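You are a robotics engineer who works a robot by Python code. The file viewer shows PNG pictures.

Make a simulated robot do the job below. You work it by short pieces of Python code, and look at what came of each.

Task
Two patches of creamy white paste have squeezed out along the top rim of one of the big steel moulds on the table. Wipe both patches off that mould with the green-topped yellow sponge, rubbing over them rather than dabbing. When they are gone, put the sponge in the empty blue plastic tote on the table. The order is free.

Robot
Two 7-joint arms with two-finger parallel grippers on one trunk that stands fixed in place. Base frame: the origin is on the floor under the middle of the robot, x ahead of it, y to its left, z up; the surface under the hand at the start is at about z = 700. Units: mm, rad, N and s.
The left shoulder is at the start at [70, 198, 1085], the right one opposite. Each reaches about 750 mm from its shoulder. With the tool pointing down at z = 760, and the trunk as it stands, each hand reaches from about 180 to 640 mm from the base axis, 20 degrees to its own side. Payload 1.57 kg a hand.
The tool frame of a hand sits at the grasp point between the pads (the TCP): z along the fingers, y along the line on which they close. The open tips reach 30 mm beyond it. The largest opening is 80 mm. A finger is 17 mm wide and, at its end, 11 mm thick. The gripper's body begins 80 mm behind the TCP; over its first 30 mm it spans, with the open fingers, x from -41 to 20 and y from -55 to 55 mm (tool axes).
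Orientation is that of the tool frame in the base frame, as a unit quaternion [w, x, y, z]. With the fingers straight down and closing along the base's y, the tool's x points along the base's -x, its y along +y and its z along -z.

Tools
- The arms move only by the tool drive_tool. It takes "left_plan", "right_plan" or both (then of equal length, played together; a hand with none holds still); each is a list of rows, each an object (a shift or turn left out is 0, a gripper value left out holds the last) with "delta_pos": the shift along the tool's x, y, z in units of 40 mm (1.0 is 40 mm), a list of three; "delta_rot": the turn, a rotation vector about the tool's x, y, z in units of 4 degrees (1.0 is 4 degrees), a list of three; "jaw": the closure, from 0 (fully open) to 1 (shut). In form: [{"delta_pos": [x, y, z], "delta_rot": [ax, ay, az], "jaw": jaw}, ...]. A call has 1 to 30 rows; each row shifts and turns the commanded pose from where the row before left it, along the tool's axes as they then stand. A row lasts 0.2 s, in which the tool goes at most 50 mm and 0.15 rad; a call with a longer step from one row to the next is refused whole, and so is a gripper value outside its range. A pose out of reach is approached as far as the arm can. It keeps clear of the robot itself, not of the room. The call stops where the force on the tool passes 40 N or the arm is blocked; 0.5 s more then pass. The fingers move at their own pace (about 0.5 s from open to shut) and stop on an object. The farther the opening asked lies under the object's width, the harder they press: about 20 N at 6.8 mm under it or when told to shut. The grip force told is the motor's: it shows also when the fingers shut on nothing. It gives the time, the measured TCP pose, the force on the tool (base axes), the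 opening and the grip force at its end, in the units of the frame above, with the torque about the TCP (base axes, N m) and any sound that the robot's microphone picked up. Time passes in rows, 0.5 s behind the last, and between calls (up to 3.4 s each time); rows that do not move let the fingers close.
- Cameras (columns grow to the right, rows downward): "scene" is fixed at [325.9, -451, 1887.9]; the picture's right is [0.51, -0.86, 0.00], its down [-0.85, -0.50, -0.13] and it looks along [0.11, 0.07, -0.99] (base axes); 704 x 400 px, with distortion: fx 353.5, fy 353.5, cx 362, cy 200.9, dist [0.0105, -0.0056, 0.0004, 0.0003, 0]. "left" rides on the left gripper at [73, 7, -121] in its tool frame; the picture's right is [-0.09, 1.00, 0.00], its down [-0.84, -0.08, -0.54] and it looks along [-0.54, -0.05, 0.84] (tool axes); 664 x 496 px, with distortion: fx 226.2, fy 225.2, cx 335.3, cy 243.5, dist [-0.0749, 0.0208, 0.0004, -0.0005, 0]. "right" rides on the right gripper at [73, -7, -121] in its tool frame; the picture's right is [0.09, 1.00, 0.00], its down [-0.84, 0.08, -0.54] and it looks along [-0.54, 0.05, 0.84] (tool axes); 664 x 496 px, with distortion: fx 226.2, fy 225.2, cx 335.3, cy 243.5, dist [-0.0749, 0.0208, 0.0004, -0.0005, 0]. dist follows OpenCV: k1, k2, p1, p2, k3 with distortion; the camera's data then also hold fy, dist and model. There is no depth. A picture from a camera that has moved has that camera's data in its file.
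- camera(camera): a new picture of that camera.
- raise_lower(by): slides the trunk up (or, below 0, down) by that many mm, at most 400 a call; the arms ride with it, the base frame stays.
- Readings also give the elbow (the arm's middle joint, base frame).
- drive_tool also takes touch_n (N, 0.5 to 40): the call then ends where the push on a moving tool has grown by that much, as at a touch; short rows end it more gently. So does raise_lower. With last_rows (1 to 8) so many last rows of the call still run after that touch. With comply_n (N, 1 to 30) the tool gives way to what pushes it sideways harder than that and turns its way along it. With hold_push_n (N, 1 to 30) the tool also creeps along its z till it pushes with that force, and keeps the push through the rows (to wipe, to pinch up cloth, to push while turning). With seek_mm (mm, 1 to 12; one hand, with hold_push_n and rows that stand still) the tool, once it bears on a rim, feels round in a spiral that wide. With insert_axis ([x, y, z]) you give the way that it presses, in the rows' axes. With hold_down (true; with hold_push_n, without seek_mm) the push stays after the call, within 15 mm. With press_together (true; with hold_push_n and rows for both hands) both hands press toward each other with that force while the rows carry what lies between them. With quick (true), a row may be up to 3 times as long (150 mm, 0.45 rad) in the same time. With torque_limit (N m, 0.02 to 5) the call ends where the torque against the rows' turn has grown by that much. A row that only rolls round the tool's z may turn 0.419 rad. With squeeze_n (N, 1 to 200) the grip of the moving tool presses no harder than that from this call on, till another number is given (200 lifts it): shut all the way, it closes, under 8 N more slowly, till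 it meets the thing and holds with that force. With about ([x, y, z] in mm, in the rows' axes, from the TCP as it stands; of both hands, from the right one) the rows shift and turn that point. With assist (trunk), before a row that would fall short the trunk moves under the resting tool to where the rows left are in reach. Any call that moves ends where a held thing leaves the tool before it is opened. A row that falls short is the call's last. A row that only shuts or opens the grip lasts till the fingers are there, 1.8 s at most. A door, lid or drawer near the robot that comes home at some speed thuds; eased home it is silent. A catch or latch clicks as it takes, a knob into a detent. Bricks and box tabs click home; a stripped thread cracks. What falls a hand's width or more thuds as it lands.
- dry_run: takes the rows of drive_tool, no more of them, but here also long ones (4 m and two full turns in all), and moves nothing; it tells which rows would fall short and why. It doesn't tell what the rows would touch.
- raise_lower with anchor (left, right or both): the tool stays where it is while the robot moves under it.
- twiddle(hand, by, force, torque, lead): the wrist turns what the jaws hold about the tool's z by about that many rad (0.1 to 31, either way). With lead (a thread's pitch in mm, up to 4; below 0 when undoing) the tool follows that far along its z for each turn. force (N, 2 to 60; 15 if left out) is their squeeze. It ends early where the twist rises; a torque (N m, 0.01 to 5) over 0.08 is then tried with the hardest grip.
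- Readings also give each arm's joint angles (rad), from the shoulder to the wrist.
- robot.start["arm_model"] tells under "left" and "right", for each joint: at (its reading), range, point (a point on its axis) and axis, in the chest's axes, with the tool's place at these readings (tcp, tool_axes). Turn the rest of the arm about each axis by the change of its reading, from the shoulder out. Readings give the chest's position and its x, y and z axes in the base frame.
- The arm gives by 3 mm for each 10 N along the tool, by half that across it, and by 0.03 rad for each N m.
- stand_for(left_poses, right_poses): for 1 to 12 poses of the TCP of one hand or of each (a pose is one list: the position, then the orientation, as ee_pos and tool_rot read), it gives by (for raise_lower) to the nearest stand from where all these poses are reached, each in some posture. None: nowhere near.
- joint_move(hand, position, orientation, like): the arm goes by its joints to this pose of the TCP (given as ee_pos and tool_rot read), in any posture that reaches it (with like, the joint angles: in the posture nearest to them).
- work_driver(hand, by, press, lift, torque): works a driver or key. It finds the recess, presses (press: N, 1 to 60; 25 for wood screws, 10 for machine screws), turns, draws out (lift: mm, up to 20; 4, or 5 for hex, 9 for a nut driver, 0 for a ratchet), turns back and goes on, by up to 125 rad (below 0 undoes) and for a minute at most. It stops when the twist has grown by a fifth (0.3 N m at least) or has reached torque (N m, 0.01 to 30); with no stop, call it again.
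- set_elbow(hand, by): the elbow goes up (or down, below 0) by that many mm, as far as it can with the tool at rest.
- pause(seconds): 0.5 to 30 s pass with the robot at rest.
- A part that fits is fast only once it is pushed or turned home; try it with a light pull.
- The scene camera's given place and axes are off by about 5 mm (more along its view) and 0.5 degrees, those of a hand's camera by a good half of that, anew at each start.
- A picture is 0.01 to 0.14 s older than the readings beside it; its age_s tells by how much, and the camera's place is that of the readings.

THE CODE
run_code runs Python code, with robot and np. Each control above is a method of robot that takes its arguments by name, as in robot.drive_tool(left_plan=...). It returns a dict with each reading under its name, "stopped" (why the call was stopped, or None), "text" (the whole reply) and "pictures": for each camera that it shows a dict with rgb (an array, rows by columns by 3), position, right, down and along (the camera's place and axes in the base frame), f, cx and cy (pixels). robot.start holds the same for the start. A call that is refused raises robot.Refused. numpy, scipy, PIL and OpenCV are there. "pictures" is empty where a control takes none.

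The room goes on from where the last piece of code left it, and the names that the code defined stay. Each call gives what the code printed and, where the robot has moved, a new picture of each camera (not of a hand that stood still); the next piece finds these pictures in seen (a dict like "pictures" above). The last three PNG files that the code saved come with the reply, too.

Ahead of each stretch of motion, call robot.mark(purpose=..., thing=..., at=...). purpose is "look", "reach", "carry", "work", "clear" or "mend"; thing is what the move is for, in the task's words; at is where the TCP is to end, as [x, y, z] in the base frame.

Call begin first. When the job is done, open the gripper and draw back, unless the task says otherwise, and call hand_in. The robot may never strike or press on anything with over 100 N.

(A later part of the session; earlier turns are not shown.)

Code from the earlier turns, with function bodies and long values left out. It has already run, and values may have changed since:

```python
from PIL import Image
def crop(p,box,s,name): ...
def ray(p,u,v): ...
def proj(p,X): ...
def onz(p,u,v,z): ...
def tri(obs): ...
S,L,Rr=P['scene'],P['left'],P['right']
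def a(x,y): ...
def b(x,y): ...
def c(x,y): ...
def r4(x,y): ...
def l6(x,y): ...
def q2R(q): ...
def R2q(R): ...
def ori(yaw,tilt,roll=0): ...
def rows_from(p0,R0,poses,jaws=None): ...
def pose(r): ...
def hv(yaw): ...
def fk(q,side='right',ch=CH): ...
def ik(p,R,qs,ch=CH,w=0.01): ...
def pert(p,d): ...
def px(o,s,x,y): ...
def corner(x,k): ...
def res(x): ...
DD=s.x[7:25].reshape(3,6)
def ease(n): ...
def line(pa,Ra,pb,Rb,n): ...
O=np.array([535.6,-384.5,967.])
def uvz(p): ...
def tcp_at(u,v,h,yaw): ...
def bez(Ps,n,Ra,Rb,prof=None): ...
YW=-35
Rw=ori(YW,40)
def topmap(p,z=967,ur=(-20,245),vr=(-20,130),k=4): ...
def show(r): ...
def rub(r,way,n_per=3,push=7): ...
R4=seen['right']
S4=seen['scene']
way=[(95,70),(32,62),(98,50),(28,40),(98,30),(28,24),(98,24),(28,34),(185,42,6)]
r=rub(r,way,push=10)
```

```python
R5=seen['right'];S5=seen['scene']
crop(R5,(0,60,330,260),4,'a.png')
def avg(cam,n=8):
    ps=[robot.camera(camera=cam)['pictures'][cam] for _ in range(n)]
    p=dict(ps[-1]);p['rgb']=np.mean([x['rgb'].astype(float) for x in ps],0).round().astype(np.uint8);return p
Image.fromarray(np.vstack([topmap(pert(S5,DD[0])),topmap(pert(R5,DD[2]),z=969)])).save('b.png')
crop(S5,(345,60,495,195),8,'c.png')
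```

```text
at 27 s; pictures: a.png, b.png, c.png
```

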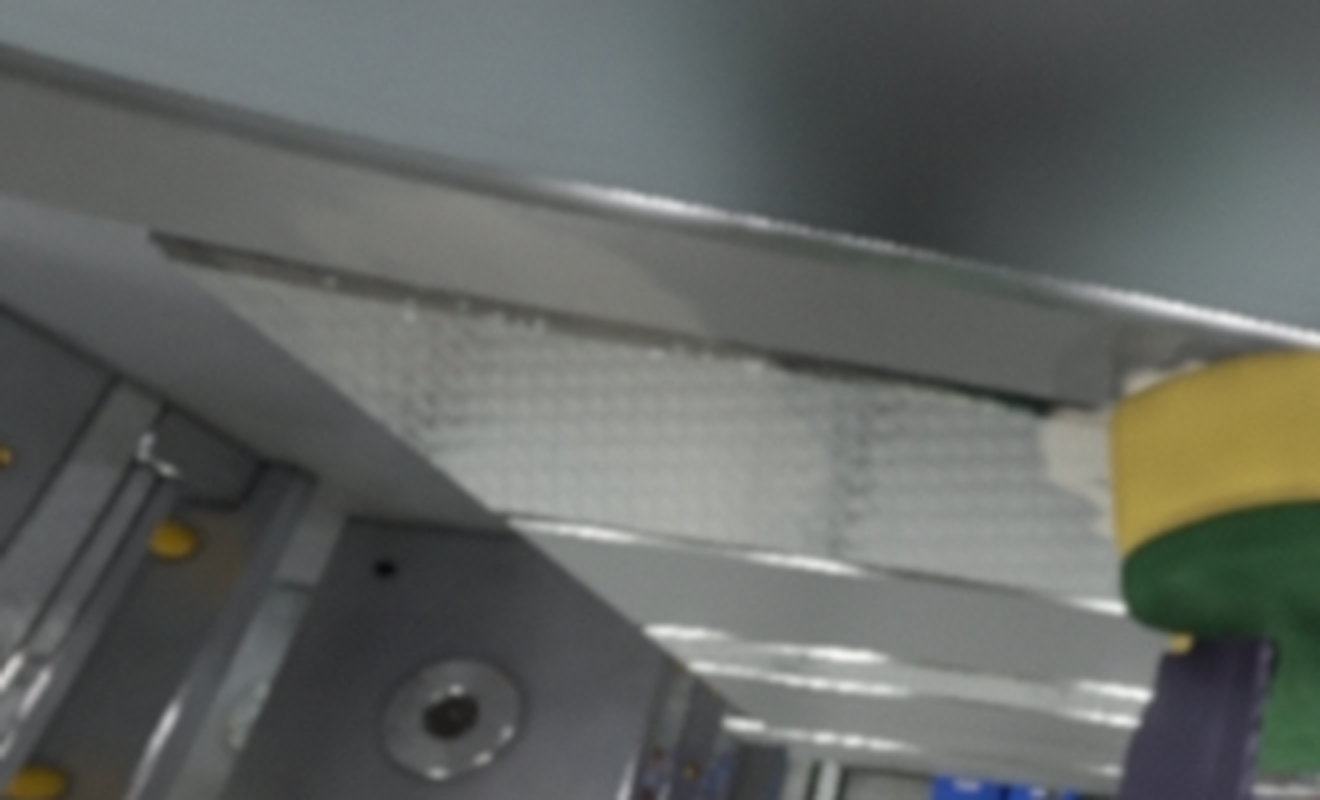

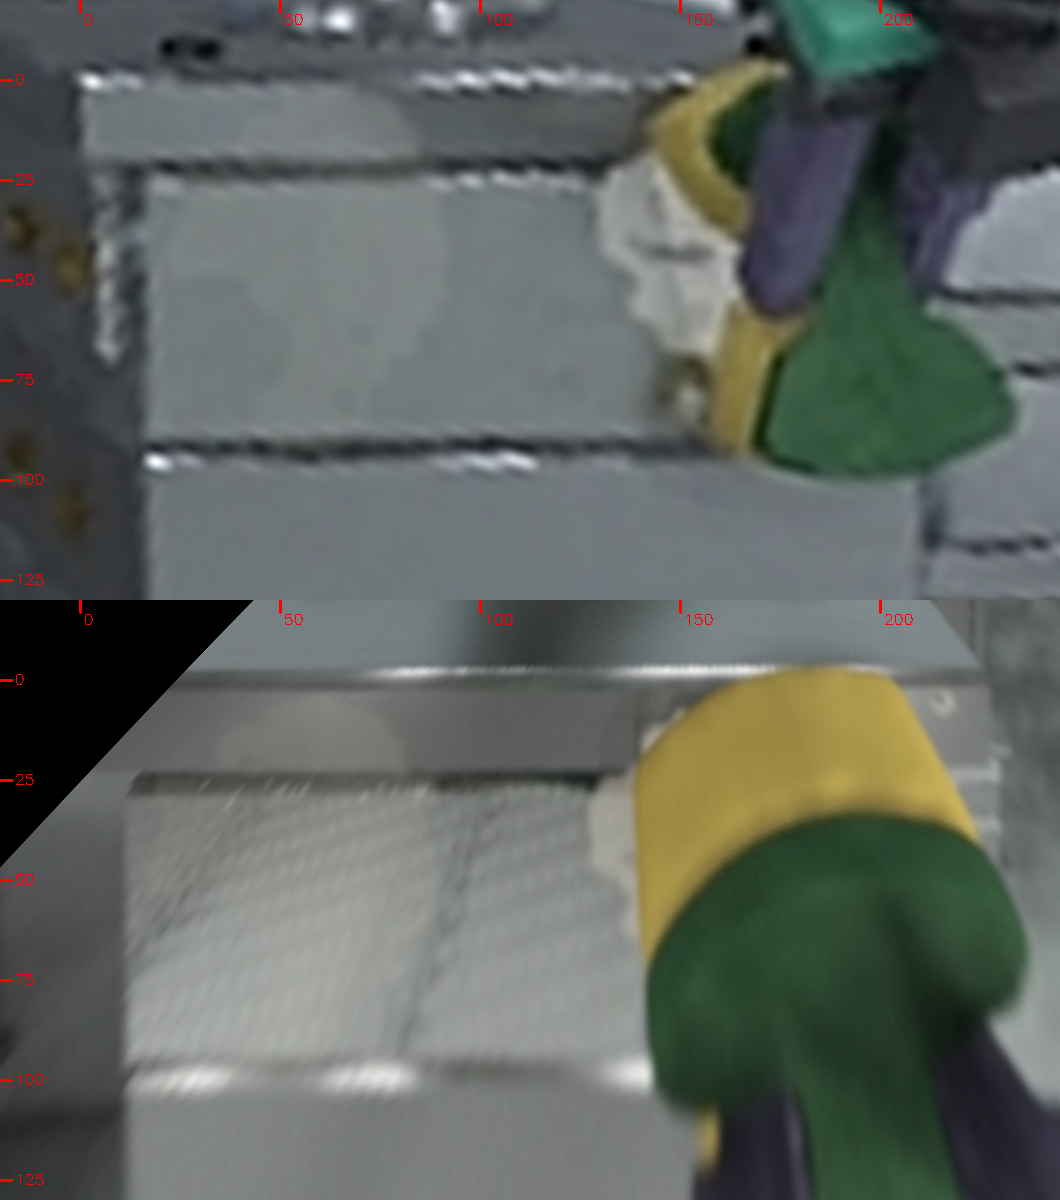

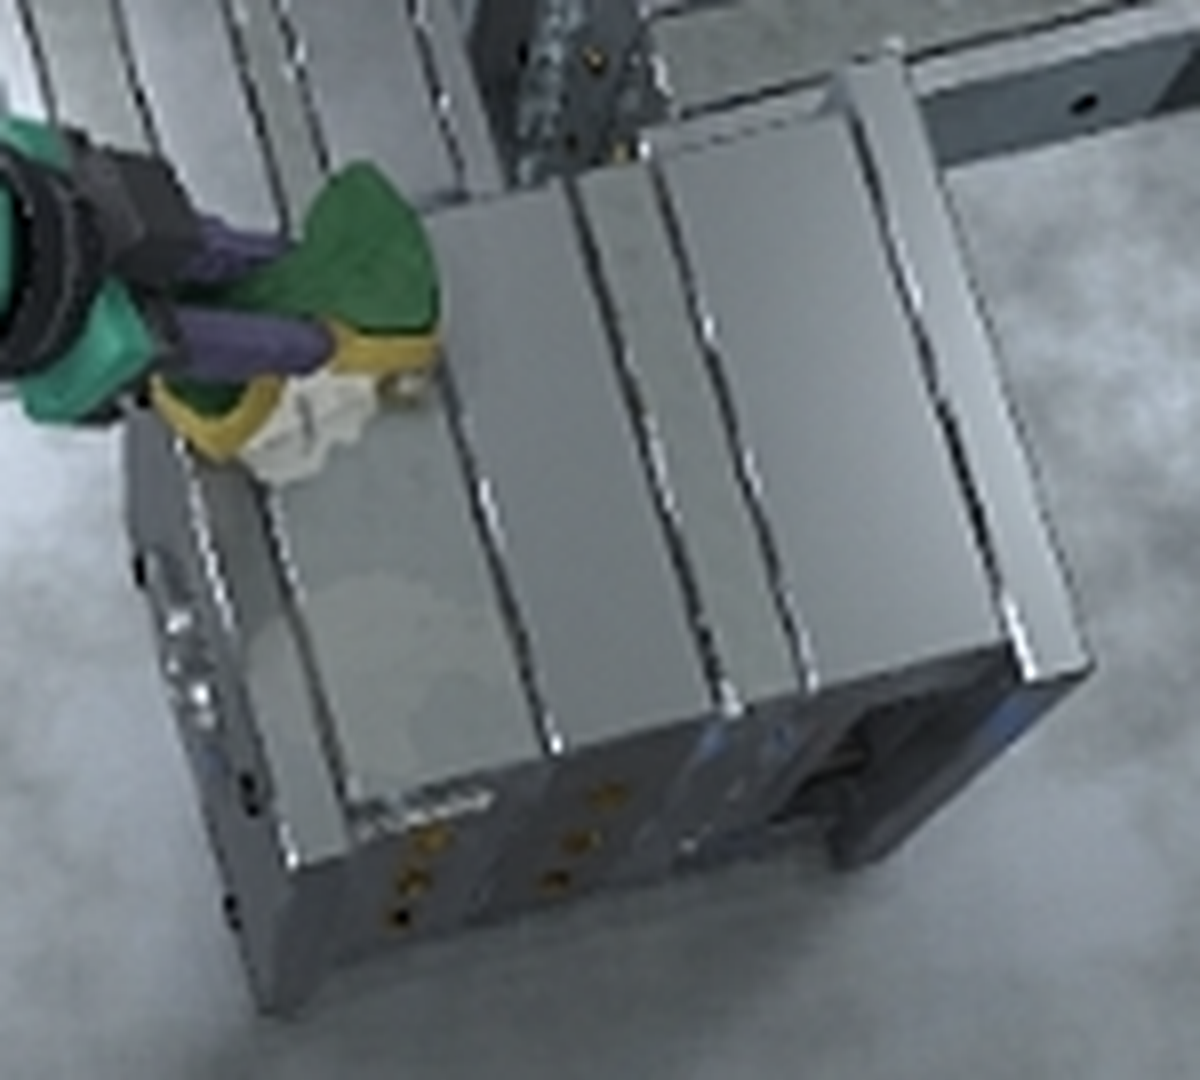

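```python
way=[(130,34),(196,26),(130,24),(196,32),(130,42),(194,50),(130,58),(192,56),(130,48),(196,40)]
robot.mark(purpose='work',thing='second patch of paste on the mould',at=[float(x) for x in tcp_at(196,40,38,YW)])
r=rub(r,way,push=10);show(r)
R6=r['pictures'].get('right');print(r['pictures'].keys())
```

```text
None t 33.2 [ 692.2 -270.  1005.8] uvz [194.   40.2  38.8] rot err [-0.2 -0.5  0.1] F [-2.5, -2.8, 8.9] None T [-0.16, 0.0, -0.05] gap 22.5 19.3 [1.292, 0.11, -0.52, 0.833, 0.037, -1.543, 0.822]
dict_keys([])
at 33 s; pictures: scene, right
```

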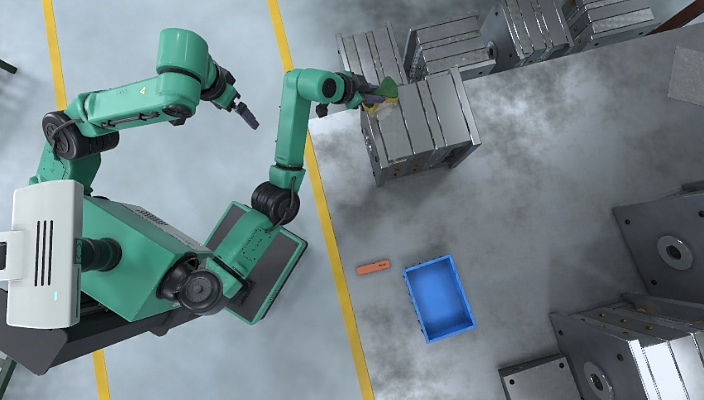

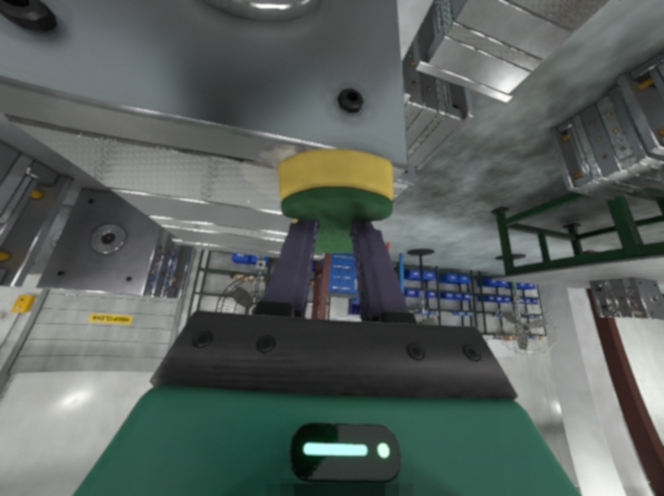

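```python
R6=seen['right'];S6=seen['scene']
Image.fromarray(np.vstack([topmap(pert(S6,DD[0])),topmap(pert(R6,DD[2]),z=969)])).save('b.png')
def stretch(im,lo=95,hi=165): return np.clip((im.astype(float)-lo)*255/(hi-lo),0,255).astype(np.uint8)
Image.fromarray(np.vstack([stretch(topmap(pert(S5,DD[0]))),stretch(topmap(pert(S6,DD[0])))])).save('c.png')
def samp(p,u0,u1,v0,v1):
    m=topmap(pert(p,DD[0]));return m[(v0+20)*4:(v1+20)*4,(u0+20)*4:(u1+20)*4].reshape(-1,3).mean(0).round(1)
for nm,p in (('S',S),('S5',S5),('S6',S6)):
    print(nm,'p1',samp(p,55,80,32,55),'clean',samp(p,22,38,65,85),'between',samp(p,100,120,40,80),'p2',samp(p,138,155,35,55))
```

```text
S p1 [216.8 222.4 218.7] clean [113.  121.8 122.7] between [115.7 123.9 126.4] p2 [212.7 218.6 215. ]
S5 p1 [124.1 131.3 131.9] clean [113.  121.3 123.3] between [114.5 122.7 124.8] p2 [140.8 144.5 141.6]
S6 p1 [118.  125.9 127.7] clean [113.2 121.8 122.7] between [115.4 123.4 125.7] p2 [128.9 135.1 134. ]
at 33 s; pictures: b.png, c.png
```

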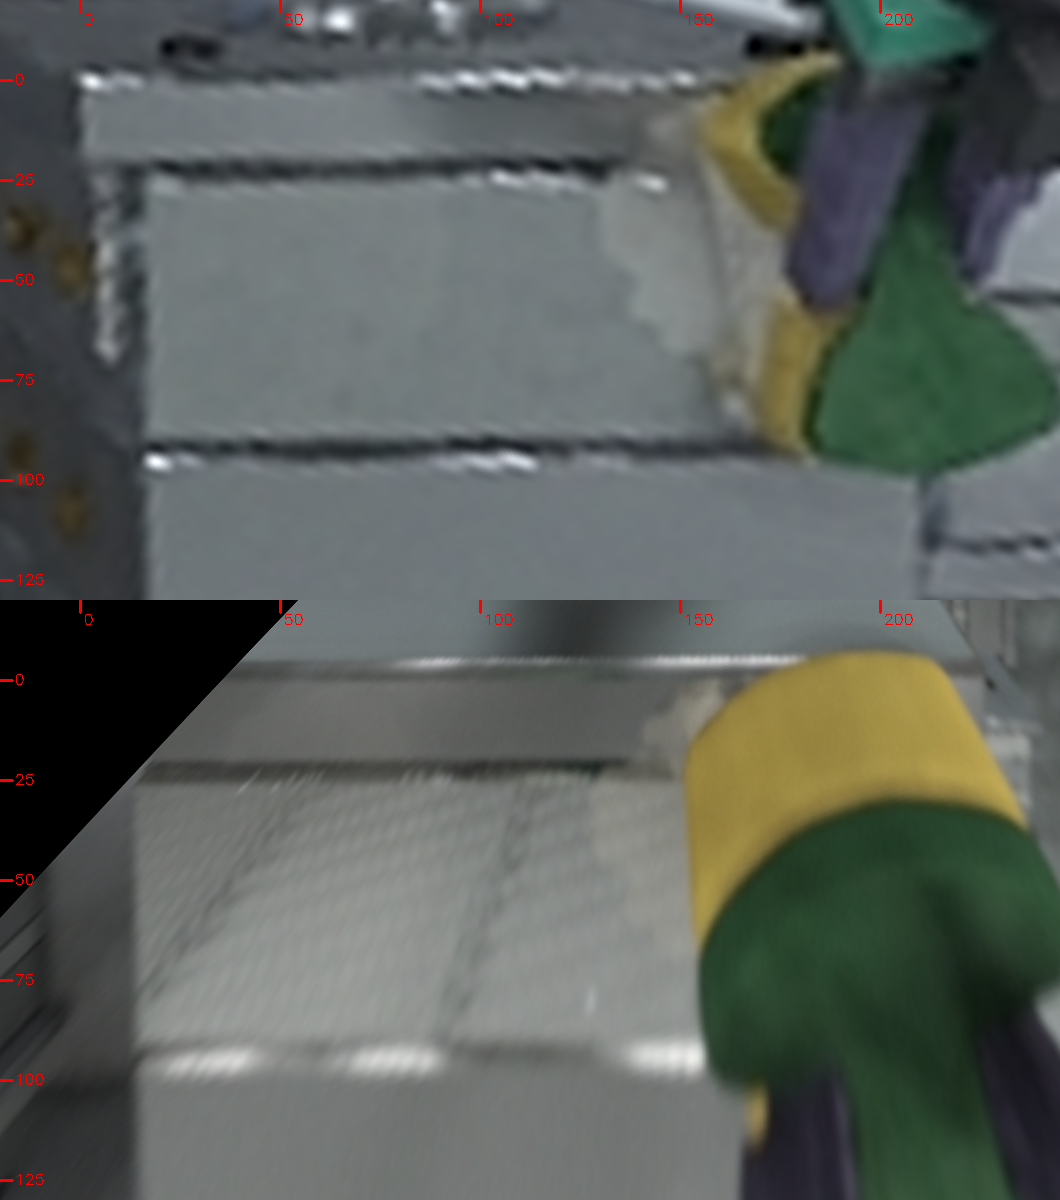

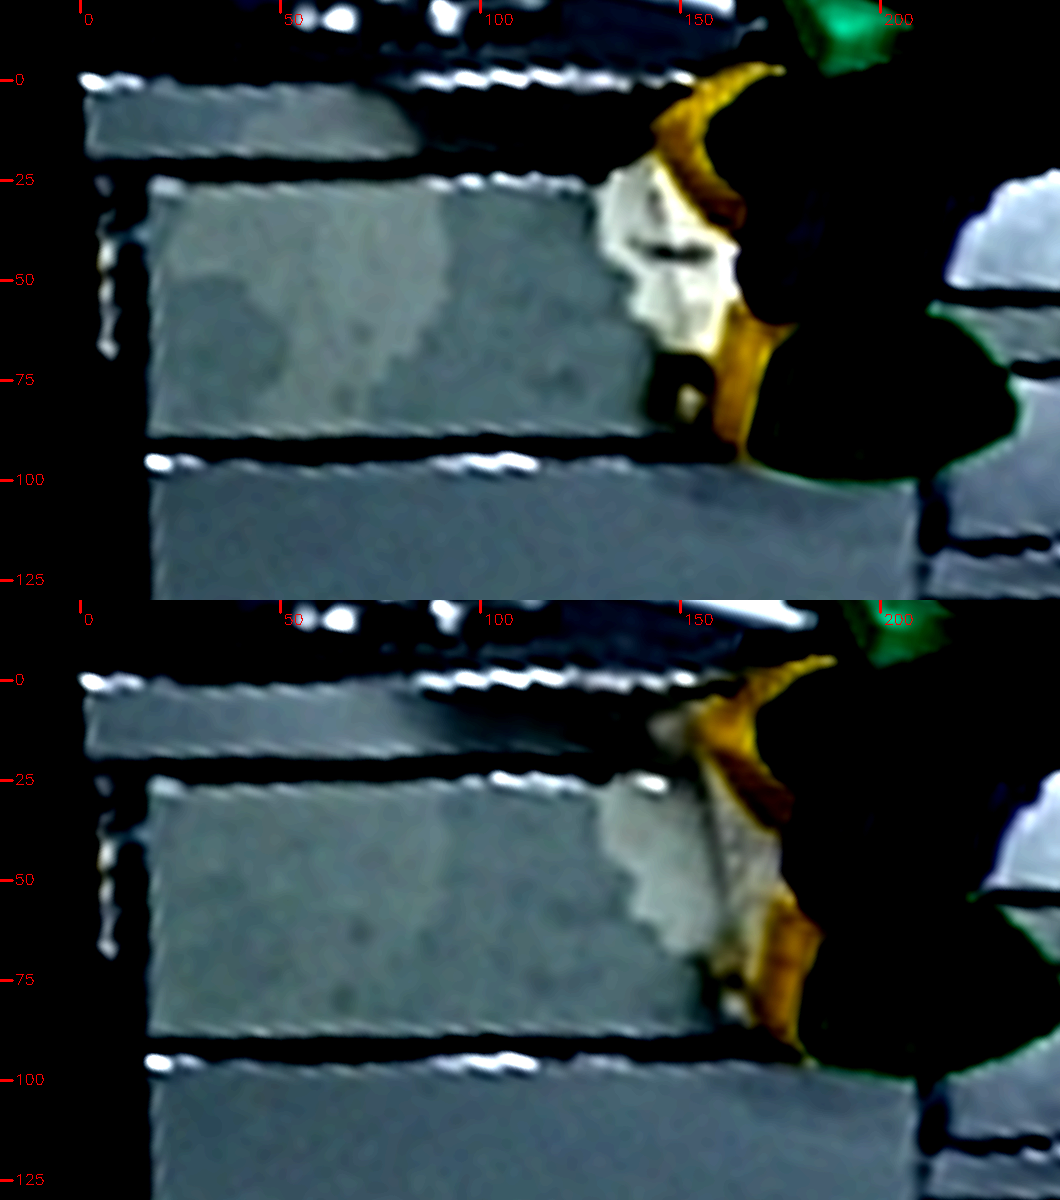

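```python
way=[(128,32),(197,24),(128,24),(197,36),(130,48),(194,56),(132,54),(196,42),(40,44,6)]
robot.mark(purpose='work',thing='second patch of paste on the mould',at=[float(x) for x in tcp_at(40,44,38,YW)])
r=rub(r,way,push=10);show(r)
```

```text
None t 39.7 [ 587.6 -374.9 1005.9] uvz [45.9 41.5 38.9] rot err [ 0.2 -1.2  0.4] F [3.8, 3.7, 11.3] None T [0.12, -0.24, 0.03] gap 22.4 18.7 [0.876, 0.367, -0.171, 1.581, 0.028, -1.815, 0.574]
at 40 s; pictures: scene, right, left
```

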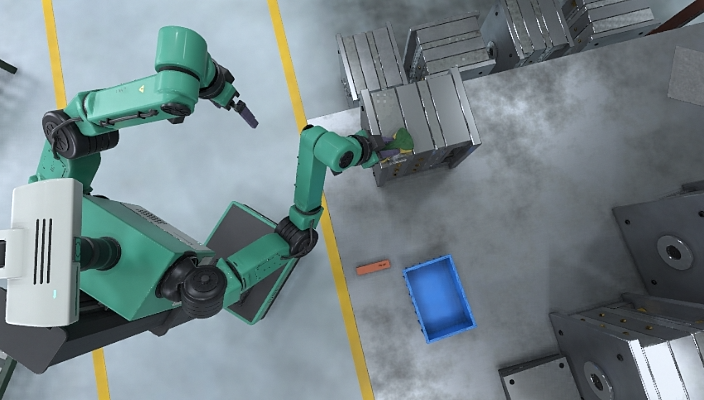

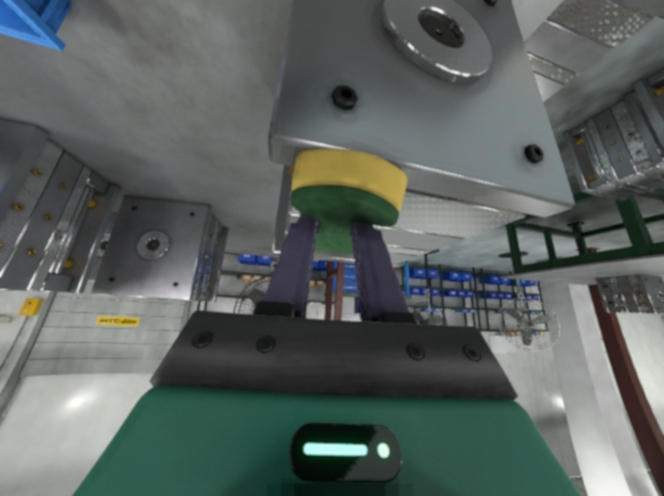

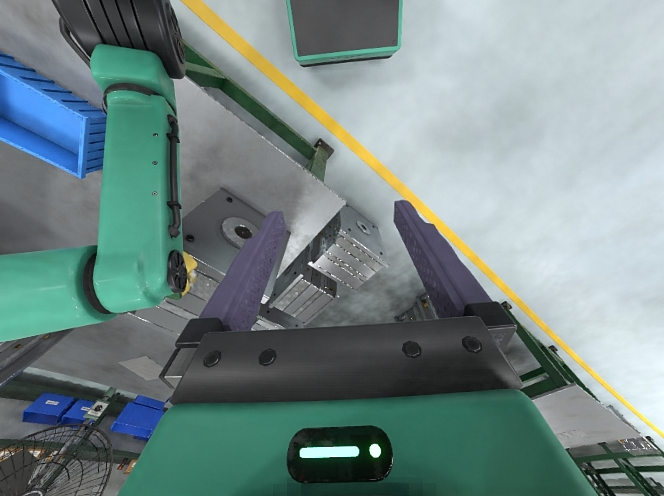

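```python
R7=seen['right'];S7=seen['scene']
Image.fromarray(np.vstack([topmap(pert(S7,DD[0])),topmap(pert(R7,DD[2]),z=969)])).save('b.png')
Image.fromarray(np.vstack([stretch(topmap(pert(S,DD[0]))),stretch(topmap(pert(S7,DD[0])))])).save('c.png')
crop(R7,(380,140,590,260),6,'a.png')
print(samp(S7,138,185,35,55),samp(S7,140,185,76,84),samp(S,140,185,76,84))
```

```text
[130.2 137.5 139. ] [117.9 125.7 127.8] [116.6 124.6 127. ]
at 40 s; pictures: b.png, c.png, a.png
```

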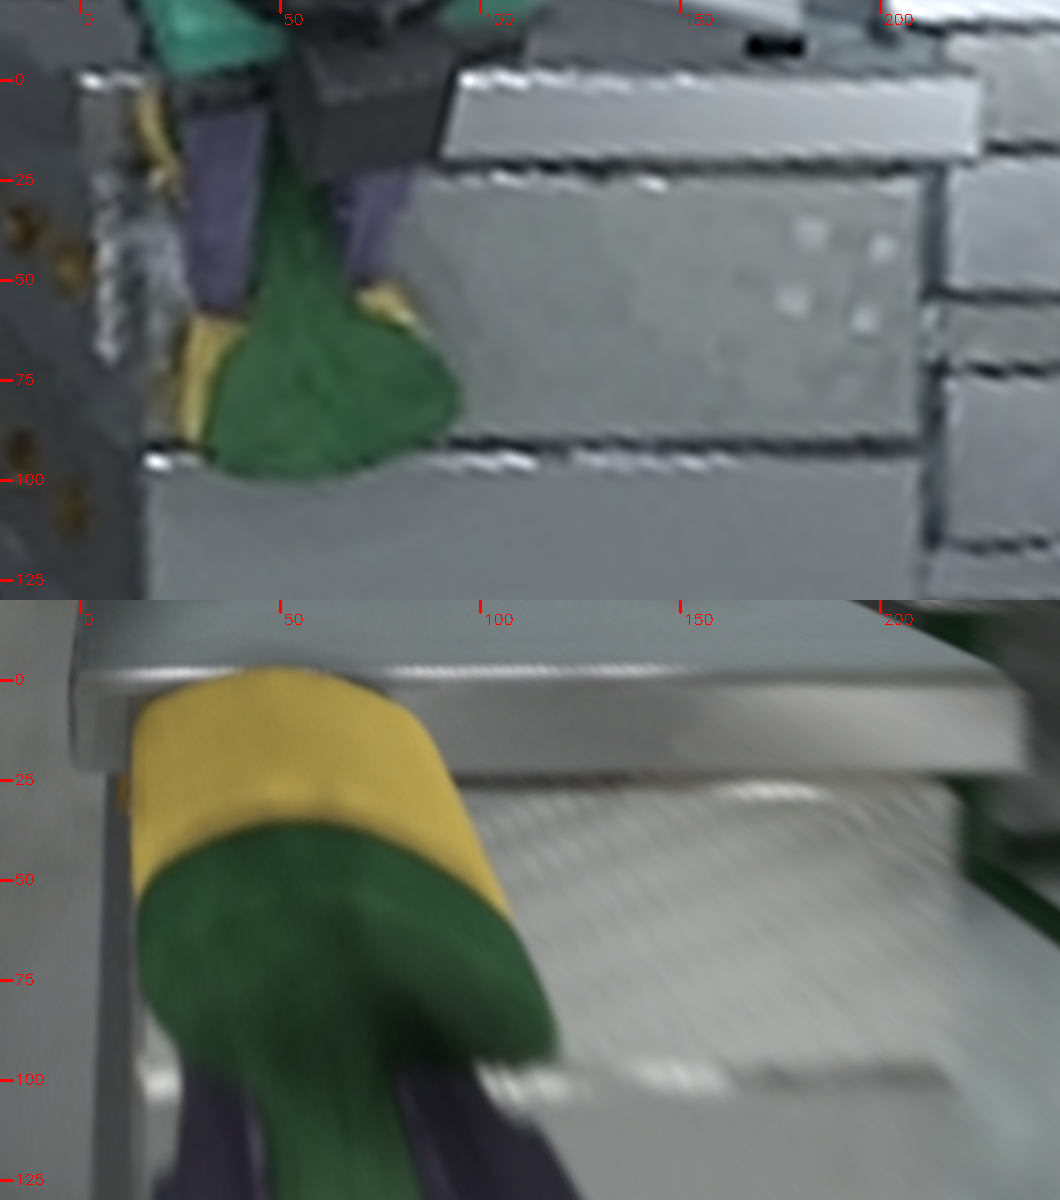

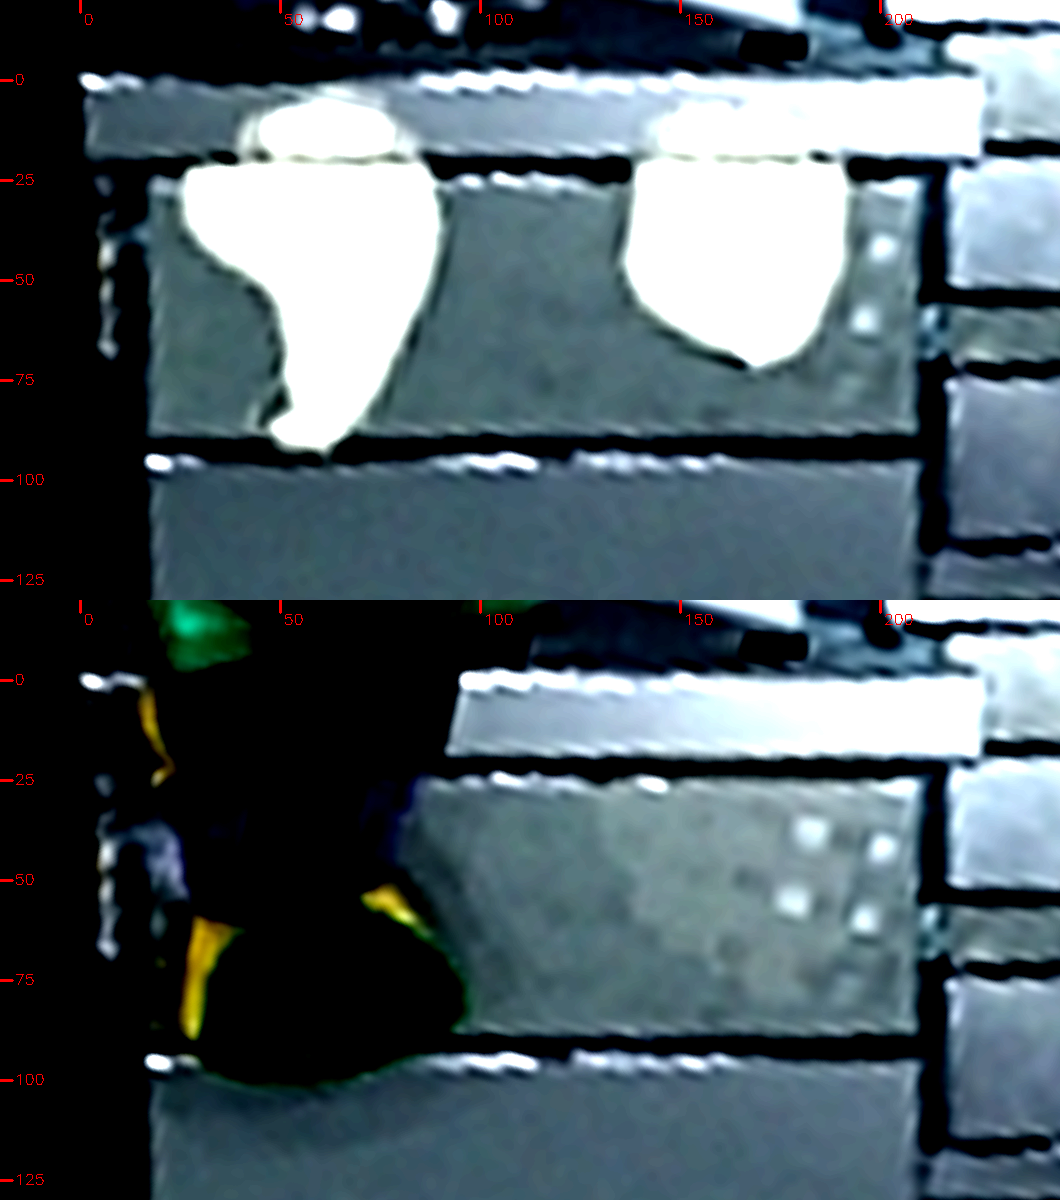

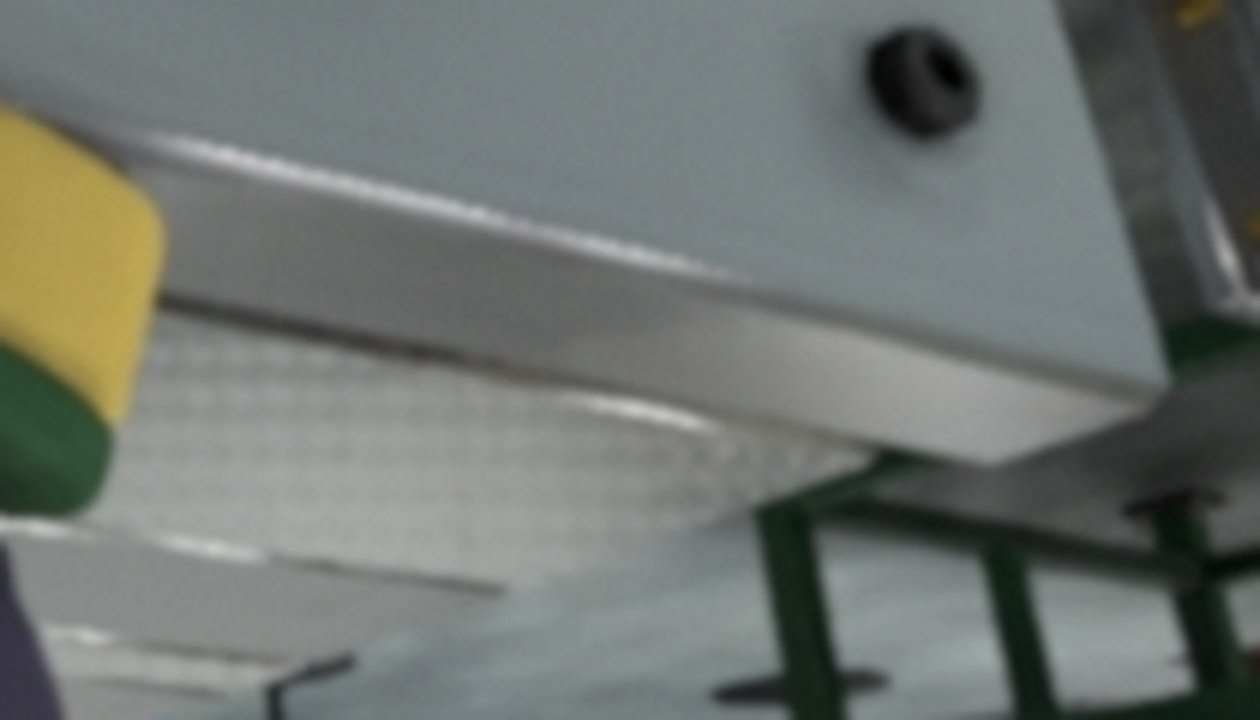

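```python
pc,Rc=pose(r)
Rt=ori(-42,40)
tc=np.array([319.,-724.,0])
place=tc-hv(-42)*10+[0,0,744]
above=place+[0,0,32]
poses=bez([pc,pc+[-8,-8,90],[420,-560,1130],above+[0,0,200],above],15,Rw,Rt)
pp=pc
for p,R in poses: print(p.round(0),uvz(p).round(0),round(np.linalg.norm(p-pp)),((p-tc)@hv(48)).round(0),((p-tc)@hv(-42)).round(0));pp=p
rows=rows_from(pc,Rw,poses)
d=robot.dry_run(right_plan=rows);print(d['text'])
```

```text
[ 586. -377. 1017.] [41. 30. 50.] 12 436.0 -34.0
[ 574. -390. 1041.] [24. 31. 74.] 29 419.0 -34.0
[ 548. -420. 1062.] [-16.  34.  95.] 46 379.0 -34.0
[ 515. -458. 1072.] [-66.  38. 105.] 51 329.0 -32.0
[ 483. -497. 1070.] [-116.   43.  103.] 51 279.0 -30.0
[ 451. -535. 1061.] [-166.   48.   94.] 51 229.0 -28.0
[ 421. -573. 1043.] [-213.   54.   76.] 51 181.0 -25.0
[ 394. -608. 1019.] [-258.   59.   52.] 51 136.0 -22.0
[ 369. -640.  988.] [-298.   65.   21.] 51 96.0 -19.0
[ 348. -667.  950.] [-332.   70.  -17.] 51 61.0 -16.0
[ 331. -690.  908.] [-360.   74.  -59.] 51 33.0 -14.0
[ 319. -706.  861.] [-380.   77. -106.] 51 13.0 -12.0
[ 313. -715.  817.] [-390.   79. -150.] 46 3.0 -10.0
[ 312. -717.  788.] [-393.   80. -179.] 29 0.0 -10.0
[ 312. -717.  776.] [-393.   80. -191.] 12 0.0 -10.0
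every row is in reach
at 40 s; pictures: scene
```

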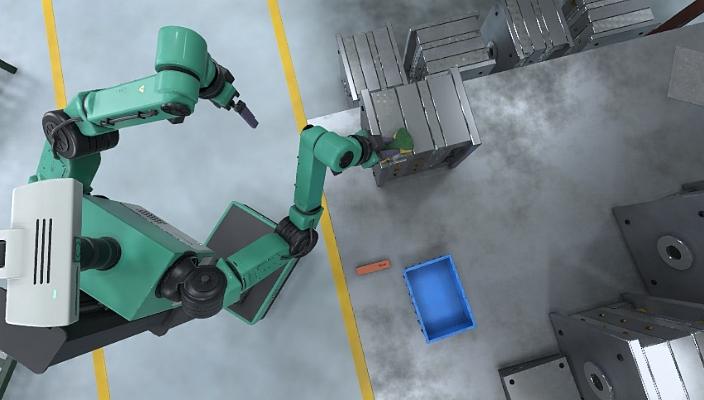

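```python
poses=bez([pc,pc+[-8,-8,90],[420,-560,1130],above+[0,0,200],above],16,Rw,Rt)
rows=rows_from(pc,Rw,poses)
d=robot.dry_run(right_plan=rows);print(d['text'])
if 'every row' in d['text']:
    robot.mark(purpose='carry',thing='green-topped yellow sponge to the blue tote',at=[float(x) for x in place])
    r=robot.drive_tool(right_plan=rows);print(r['text']);print(above)
```

```text
every row is in reach
time: 44.0
left_ee_pos: [440.6, -65.9, 1170.0]
left_tool_rot: [0.0, -0.001, 1.0, 0.0]
left_ft_force: [-0.7, -0.5, -0.6]
left_ft_torque: [0.04, -0.04, -0.01]
left_finger_gap: 79.8
left_grasp_force: 0.0
left_joint angles: [2.288, -0.216, -1.503, 0.698, 2.133, -2.019, 1.072]
left_elbow: [249.7, 118.3, 1243.2]
right_ee_pos: [311.5, -721.7, 767.2]
right_tool_rot: [0.317, 0.337, 0.878, -0.121]
right_ft_force: [0.4, -0.4, 0.4]
right_ft_torque: [0.01, -0.01, 0.01]
right_finger_gap: 21.0
right_grasp_force: 16.7
right_joint angles: [0.229, 0.552, 1.025, 1.257, 0.323, -1.192, -0.375]
right_elbow: [130.4, -350.9, 895.1]
right joints allow a turn about the tool's z of: [4.189, -3.491]
trunk travel left (down, up): [-658.0, 282.0]
chest position: [2.9, -2.4, 1084.9]
chest axes: [[1.0, 0.0, -0.002], [0.0, 1.0, 0.0021], [0.002, -0.0021, 1.0]]
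[ 311.56855175 -717.30869394  776.        ]
at 44 s; pictures: scene, right
```

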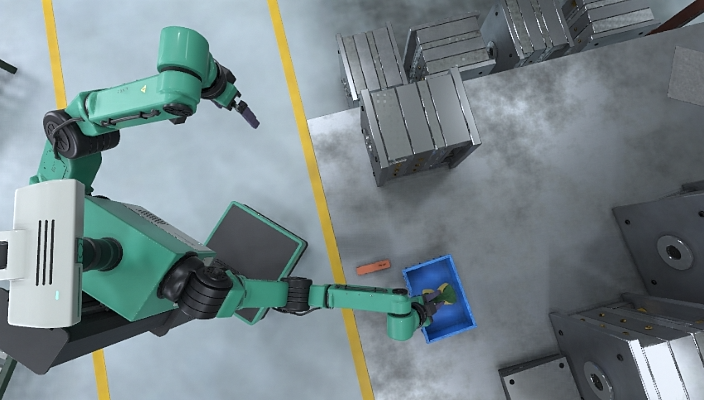

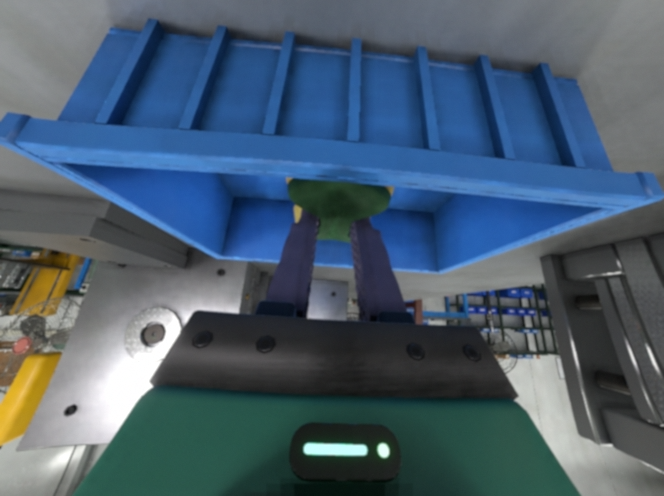

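```python
R8=seen['right'];S8=seen['scene']
Image.fromarray(np.vstack([topmap(pert(S8,DD[0])),stretch(topmap(pert(S8,DD[0])))])).save('b.png')
crop(S8,(345,60,495,195),8,'c.png')
crop(S8,(380,240,490,355),9,'a.png')
print('p1',samp(S8,55,80,32,55),'clean',samp(S8,22,38,65,85),'between',samp(S8,100,120,40,80),'p2',samp(S8,138,170,35,55))
R8c=pert(R8,DD[2]);pc,Rc=pose(r)
for u,v in ((340,142),(340,160),(340,178),(335,268)):
    X=onz(R8c,u,v,773);print(u,v,X.round(0),((X-pc)@hv(-42)).round(0))
```

```text
p1 [115.6 123.9 125.9] clean [113.1 121.4 122.9] between [116.5 124.5 126.9] p2 [125.4 132.9 134.8]
340 142 [ 244. -667.  773.] -87.0
340 160 [ 250. -671.  773.] -80.0
340 178 [ 258. -677.  773.] -70.0
335 268 [ 377. -770.  773.] 81.0
at 44 s; pictures: b.png, c.png, a.png
```

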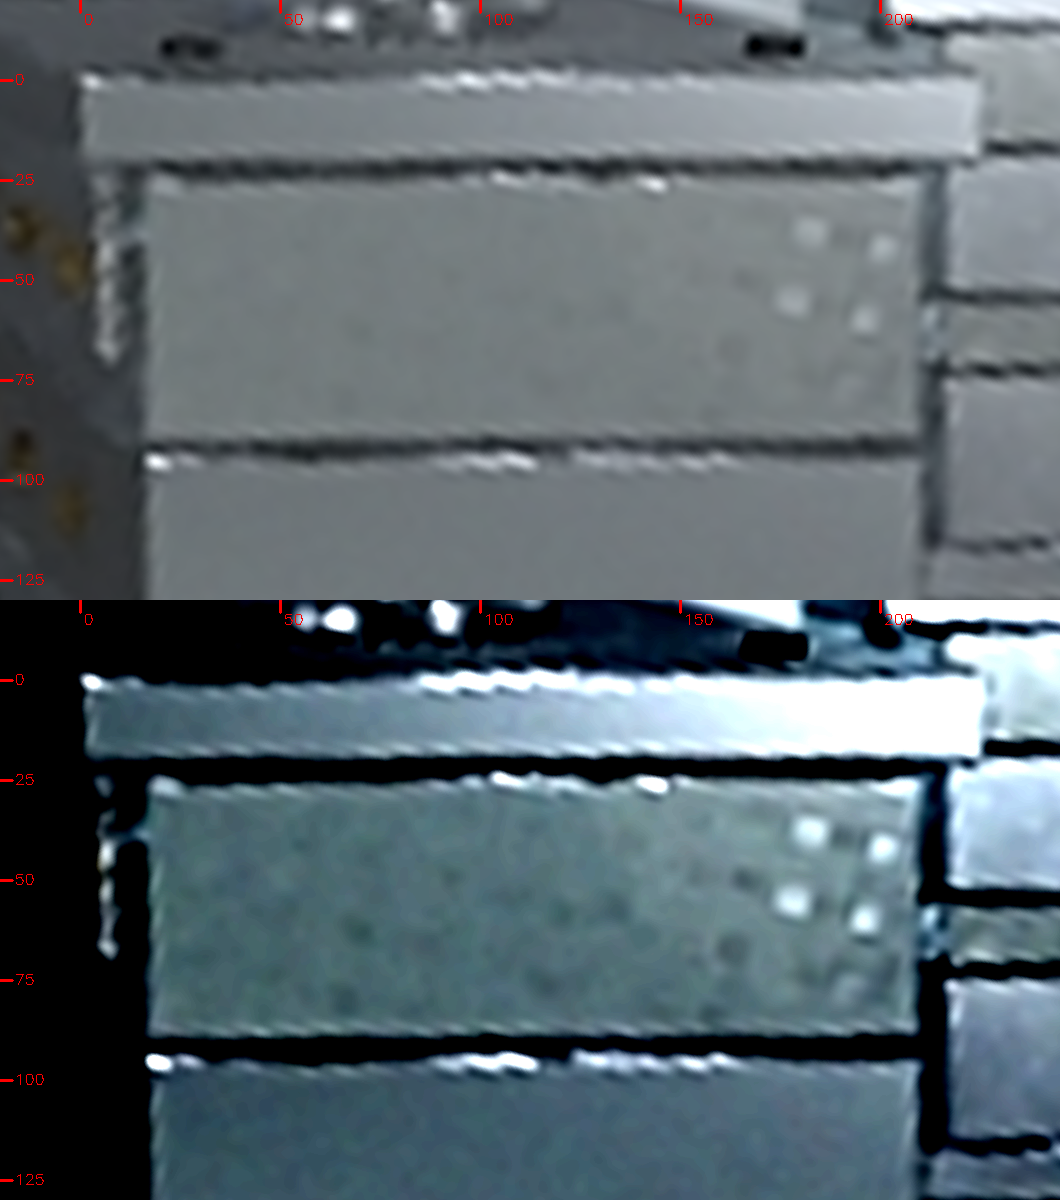

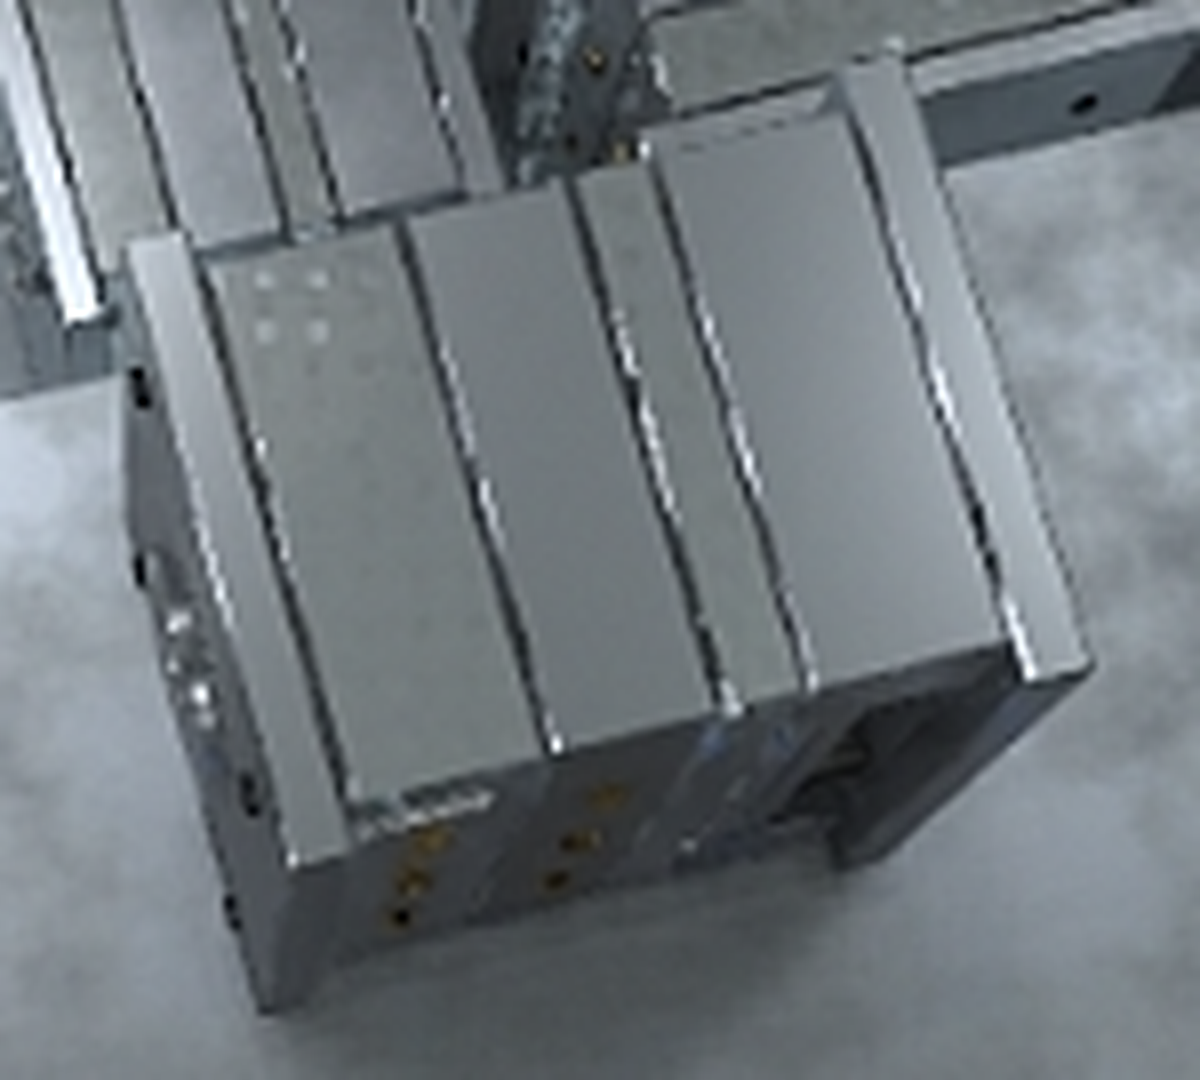

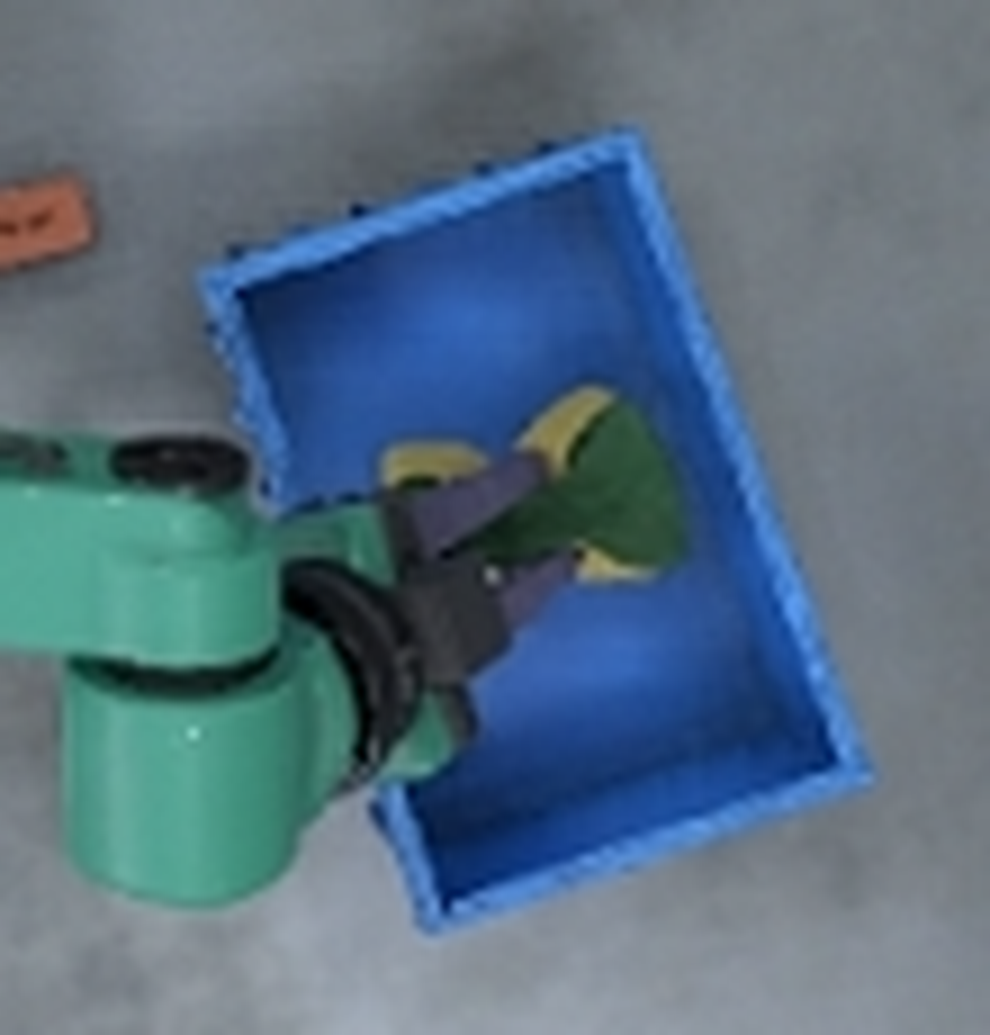

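```python
tgt=np.array([pc[0],pc[1],742.])
poses=[(pc+(tgt-pc)*s,Rt) for s in np.arange(1,6)/5]
robot.mark(purpose='carry',thing='green-topped yellow sponge to the blue tote',at=[float(x) for x in tgt])
r=robot.drive_tool(right_plan=rows_from(pc,Rt,poses),touch_n=3)
print(r['stopped'],r['right_ee_pos'],r['right_ft_force'],r['right_ft_torque'])
pc,Rc=pose(r)
if pc[2]<752:
    end=pc+[0,0,150]-hv(-42)*60
    poses=[(pc,Rt)]+bez([pc,pc+[0,0,70]-hv(-42)*22,end],6,Rt,Rt)
    rows=rows_from(pc,Rt,poses,[0]*7)
    d=robot.dry_run(right_plan=rows);print(d['text'])
    if 'every row' in d['text']:
        robot.mark(purpose='clear',thing='green-topped yellow sponge',at=[float(x) for x in end])
        r=robot.drive_tool(right_plan=rows);print(r['text'])
```

```text
stopped in row 5 (right hand): the force on the tool changed by as much as was asked; the commanded pose now lies on the row's line, as far along as the tool got [311.5, -722.1, 749.6] [-0.2, 0.0, 1.3] [0.01, 0.0, 0.0]
every row is in reach
time: 48.0
left_ee_pos: [440.6, -66.0, 1169.8]
left_tool_rot: [0.0, -0.001, 1.0, 0.001]
left_ft_force: [0.6, 0.9, 0.0]
left_ft_torque: [-0.02, 0.0, -0.02]
left_finger_gap: 79.8
left_grasp_force: 0.0
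left_joint angles: [2.286, -0.216, -1.503, 0.696, 2.133, -2.019, 1.072]
left_elbow: [251.3, 117.7, 1243.4]
right_ee_pos: [266.8, -680.8, 899.1]
right_tool_rot: [0.317, 0.336, 0.879, -0.121]
right_ft_force: [0.1, 0.0, 0.4]
right_ft_torque: [0.02, 0.01, 0.01]
right_finger_gap: 80.0
right_grasp_force: 0.1
right_joint angles: [0.204, 0.559, 1.122, 1.759, 0.328, -1.695, -0.298]
right_elbow: [123.0, -352.3, 892.1]
right joints allow a turn about the tool's z of: [4.363, -3.316]
trunk travel left (down, up): [-659.0, 281.0]
chest position: [2.8, -2.3, 1084.9]
chest axes: [[1.0, 0.0, -0.0019], [0.0, 1.0, 0.002], [0.0019, -0.002, 1.0]]
at 48 s; pictures: scene, right
```

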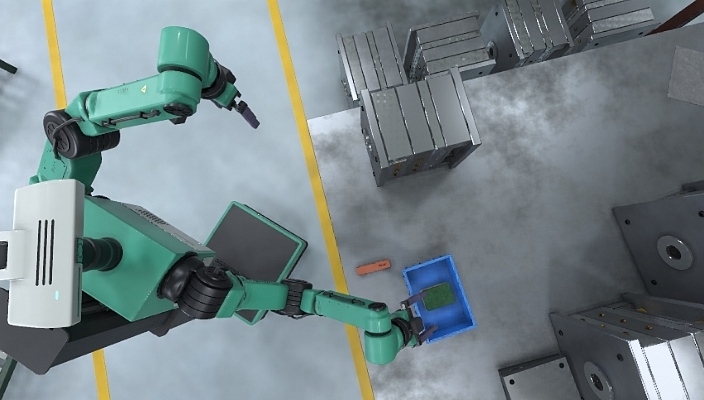

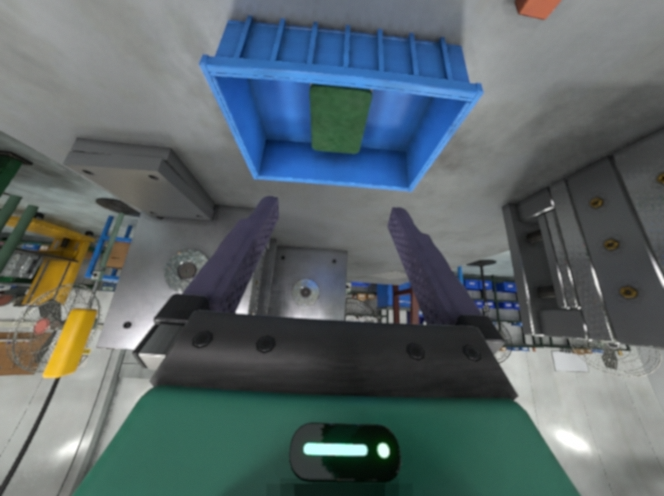

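```python
S9=seen['scene'];L9=robot.camera(camera='left')['pictures']['left']
crop(L9,(90,150,330,350),5,'a.png')
Image.fromarray(np.vstack([stretch(topmap(pert(S9,DD[0]))),topmap(pert(L9,DD[1]))])).save('b.png')
df=np.abs(S9['rgb'].astype(int)-S['rgb'].astype(int)).max(2)
Image.fromarray(np.clip(df*4,0,255).astype(np.uint8)).resize((1408,800)).save('c.png')
```

```text
at 48 s; pictures: a.png, b.png, c.png
```

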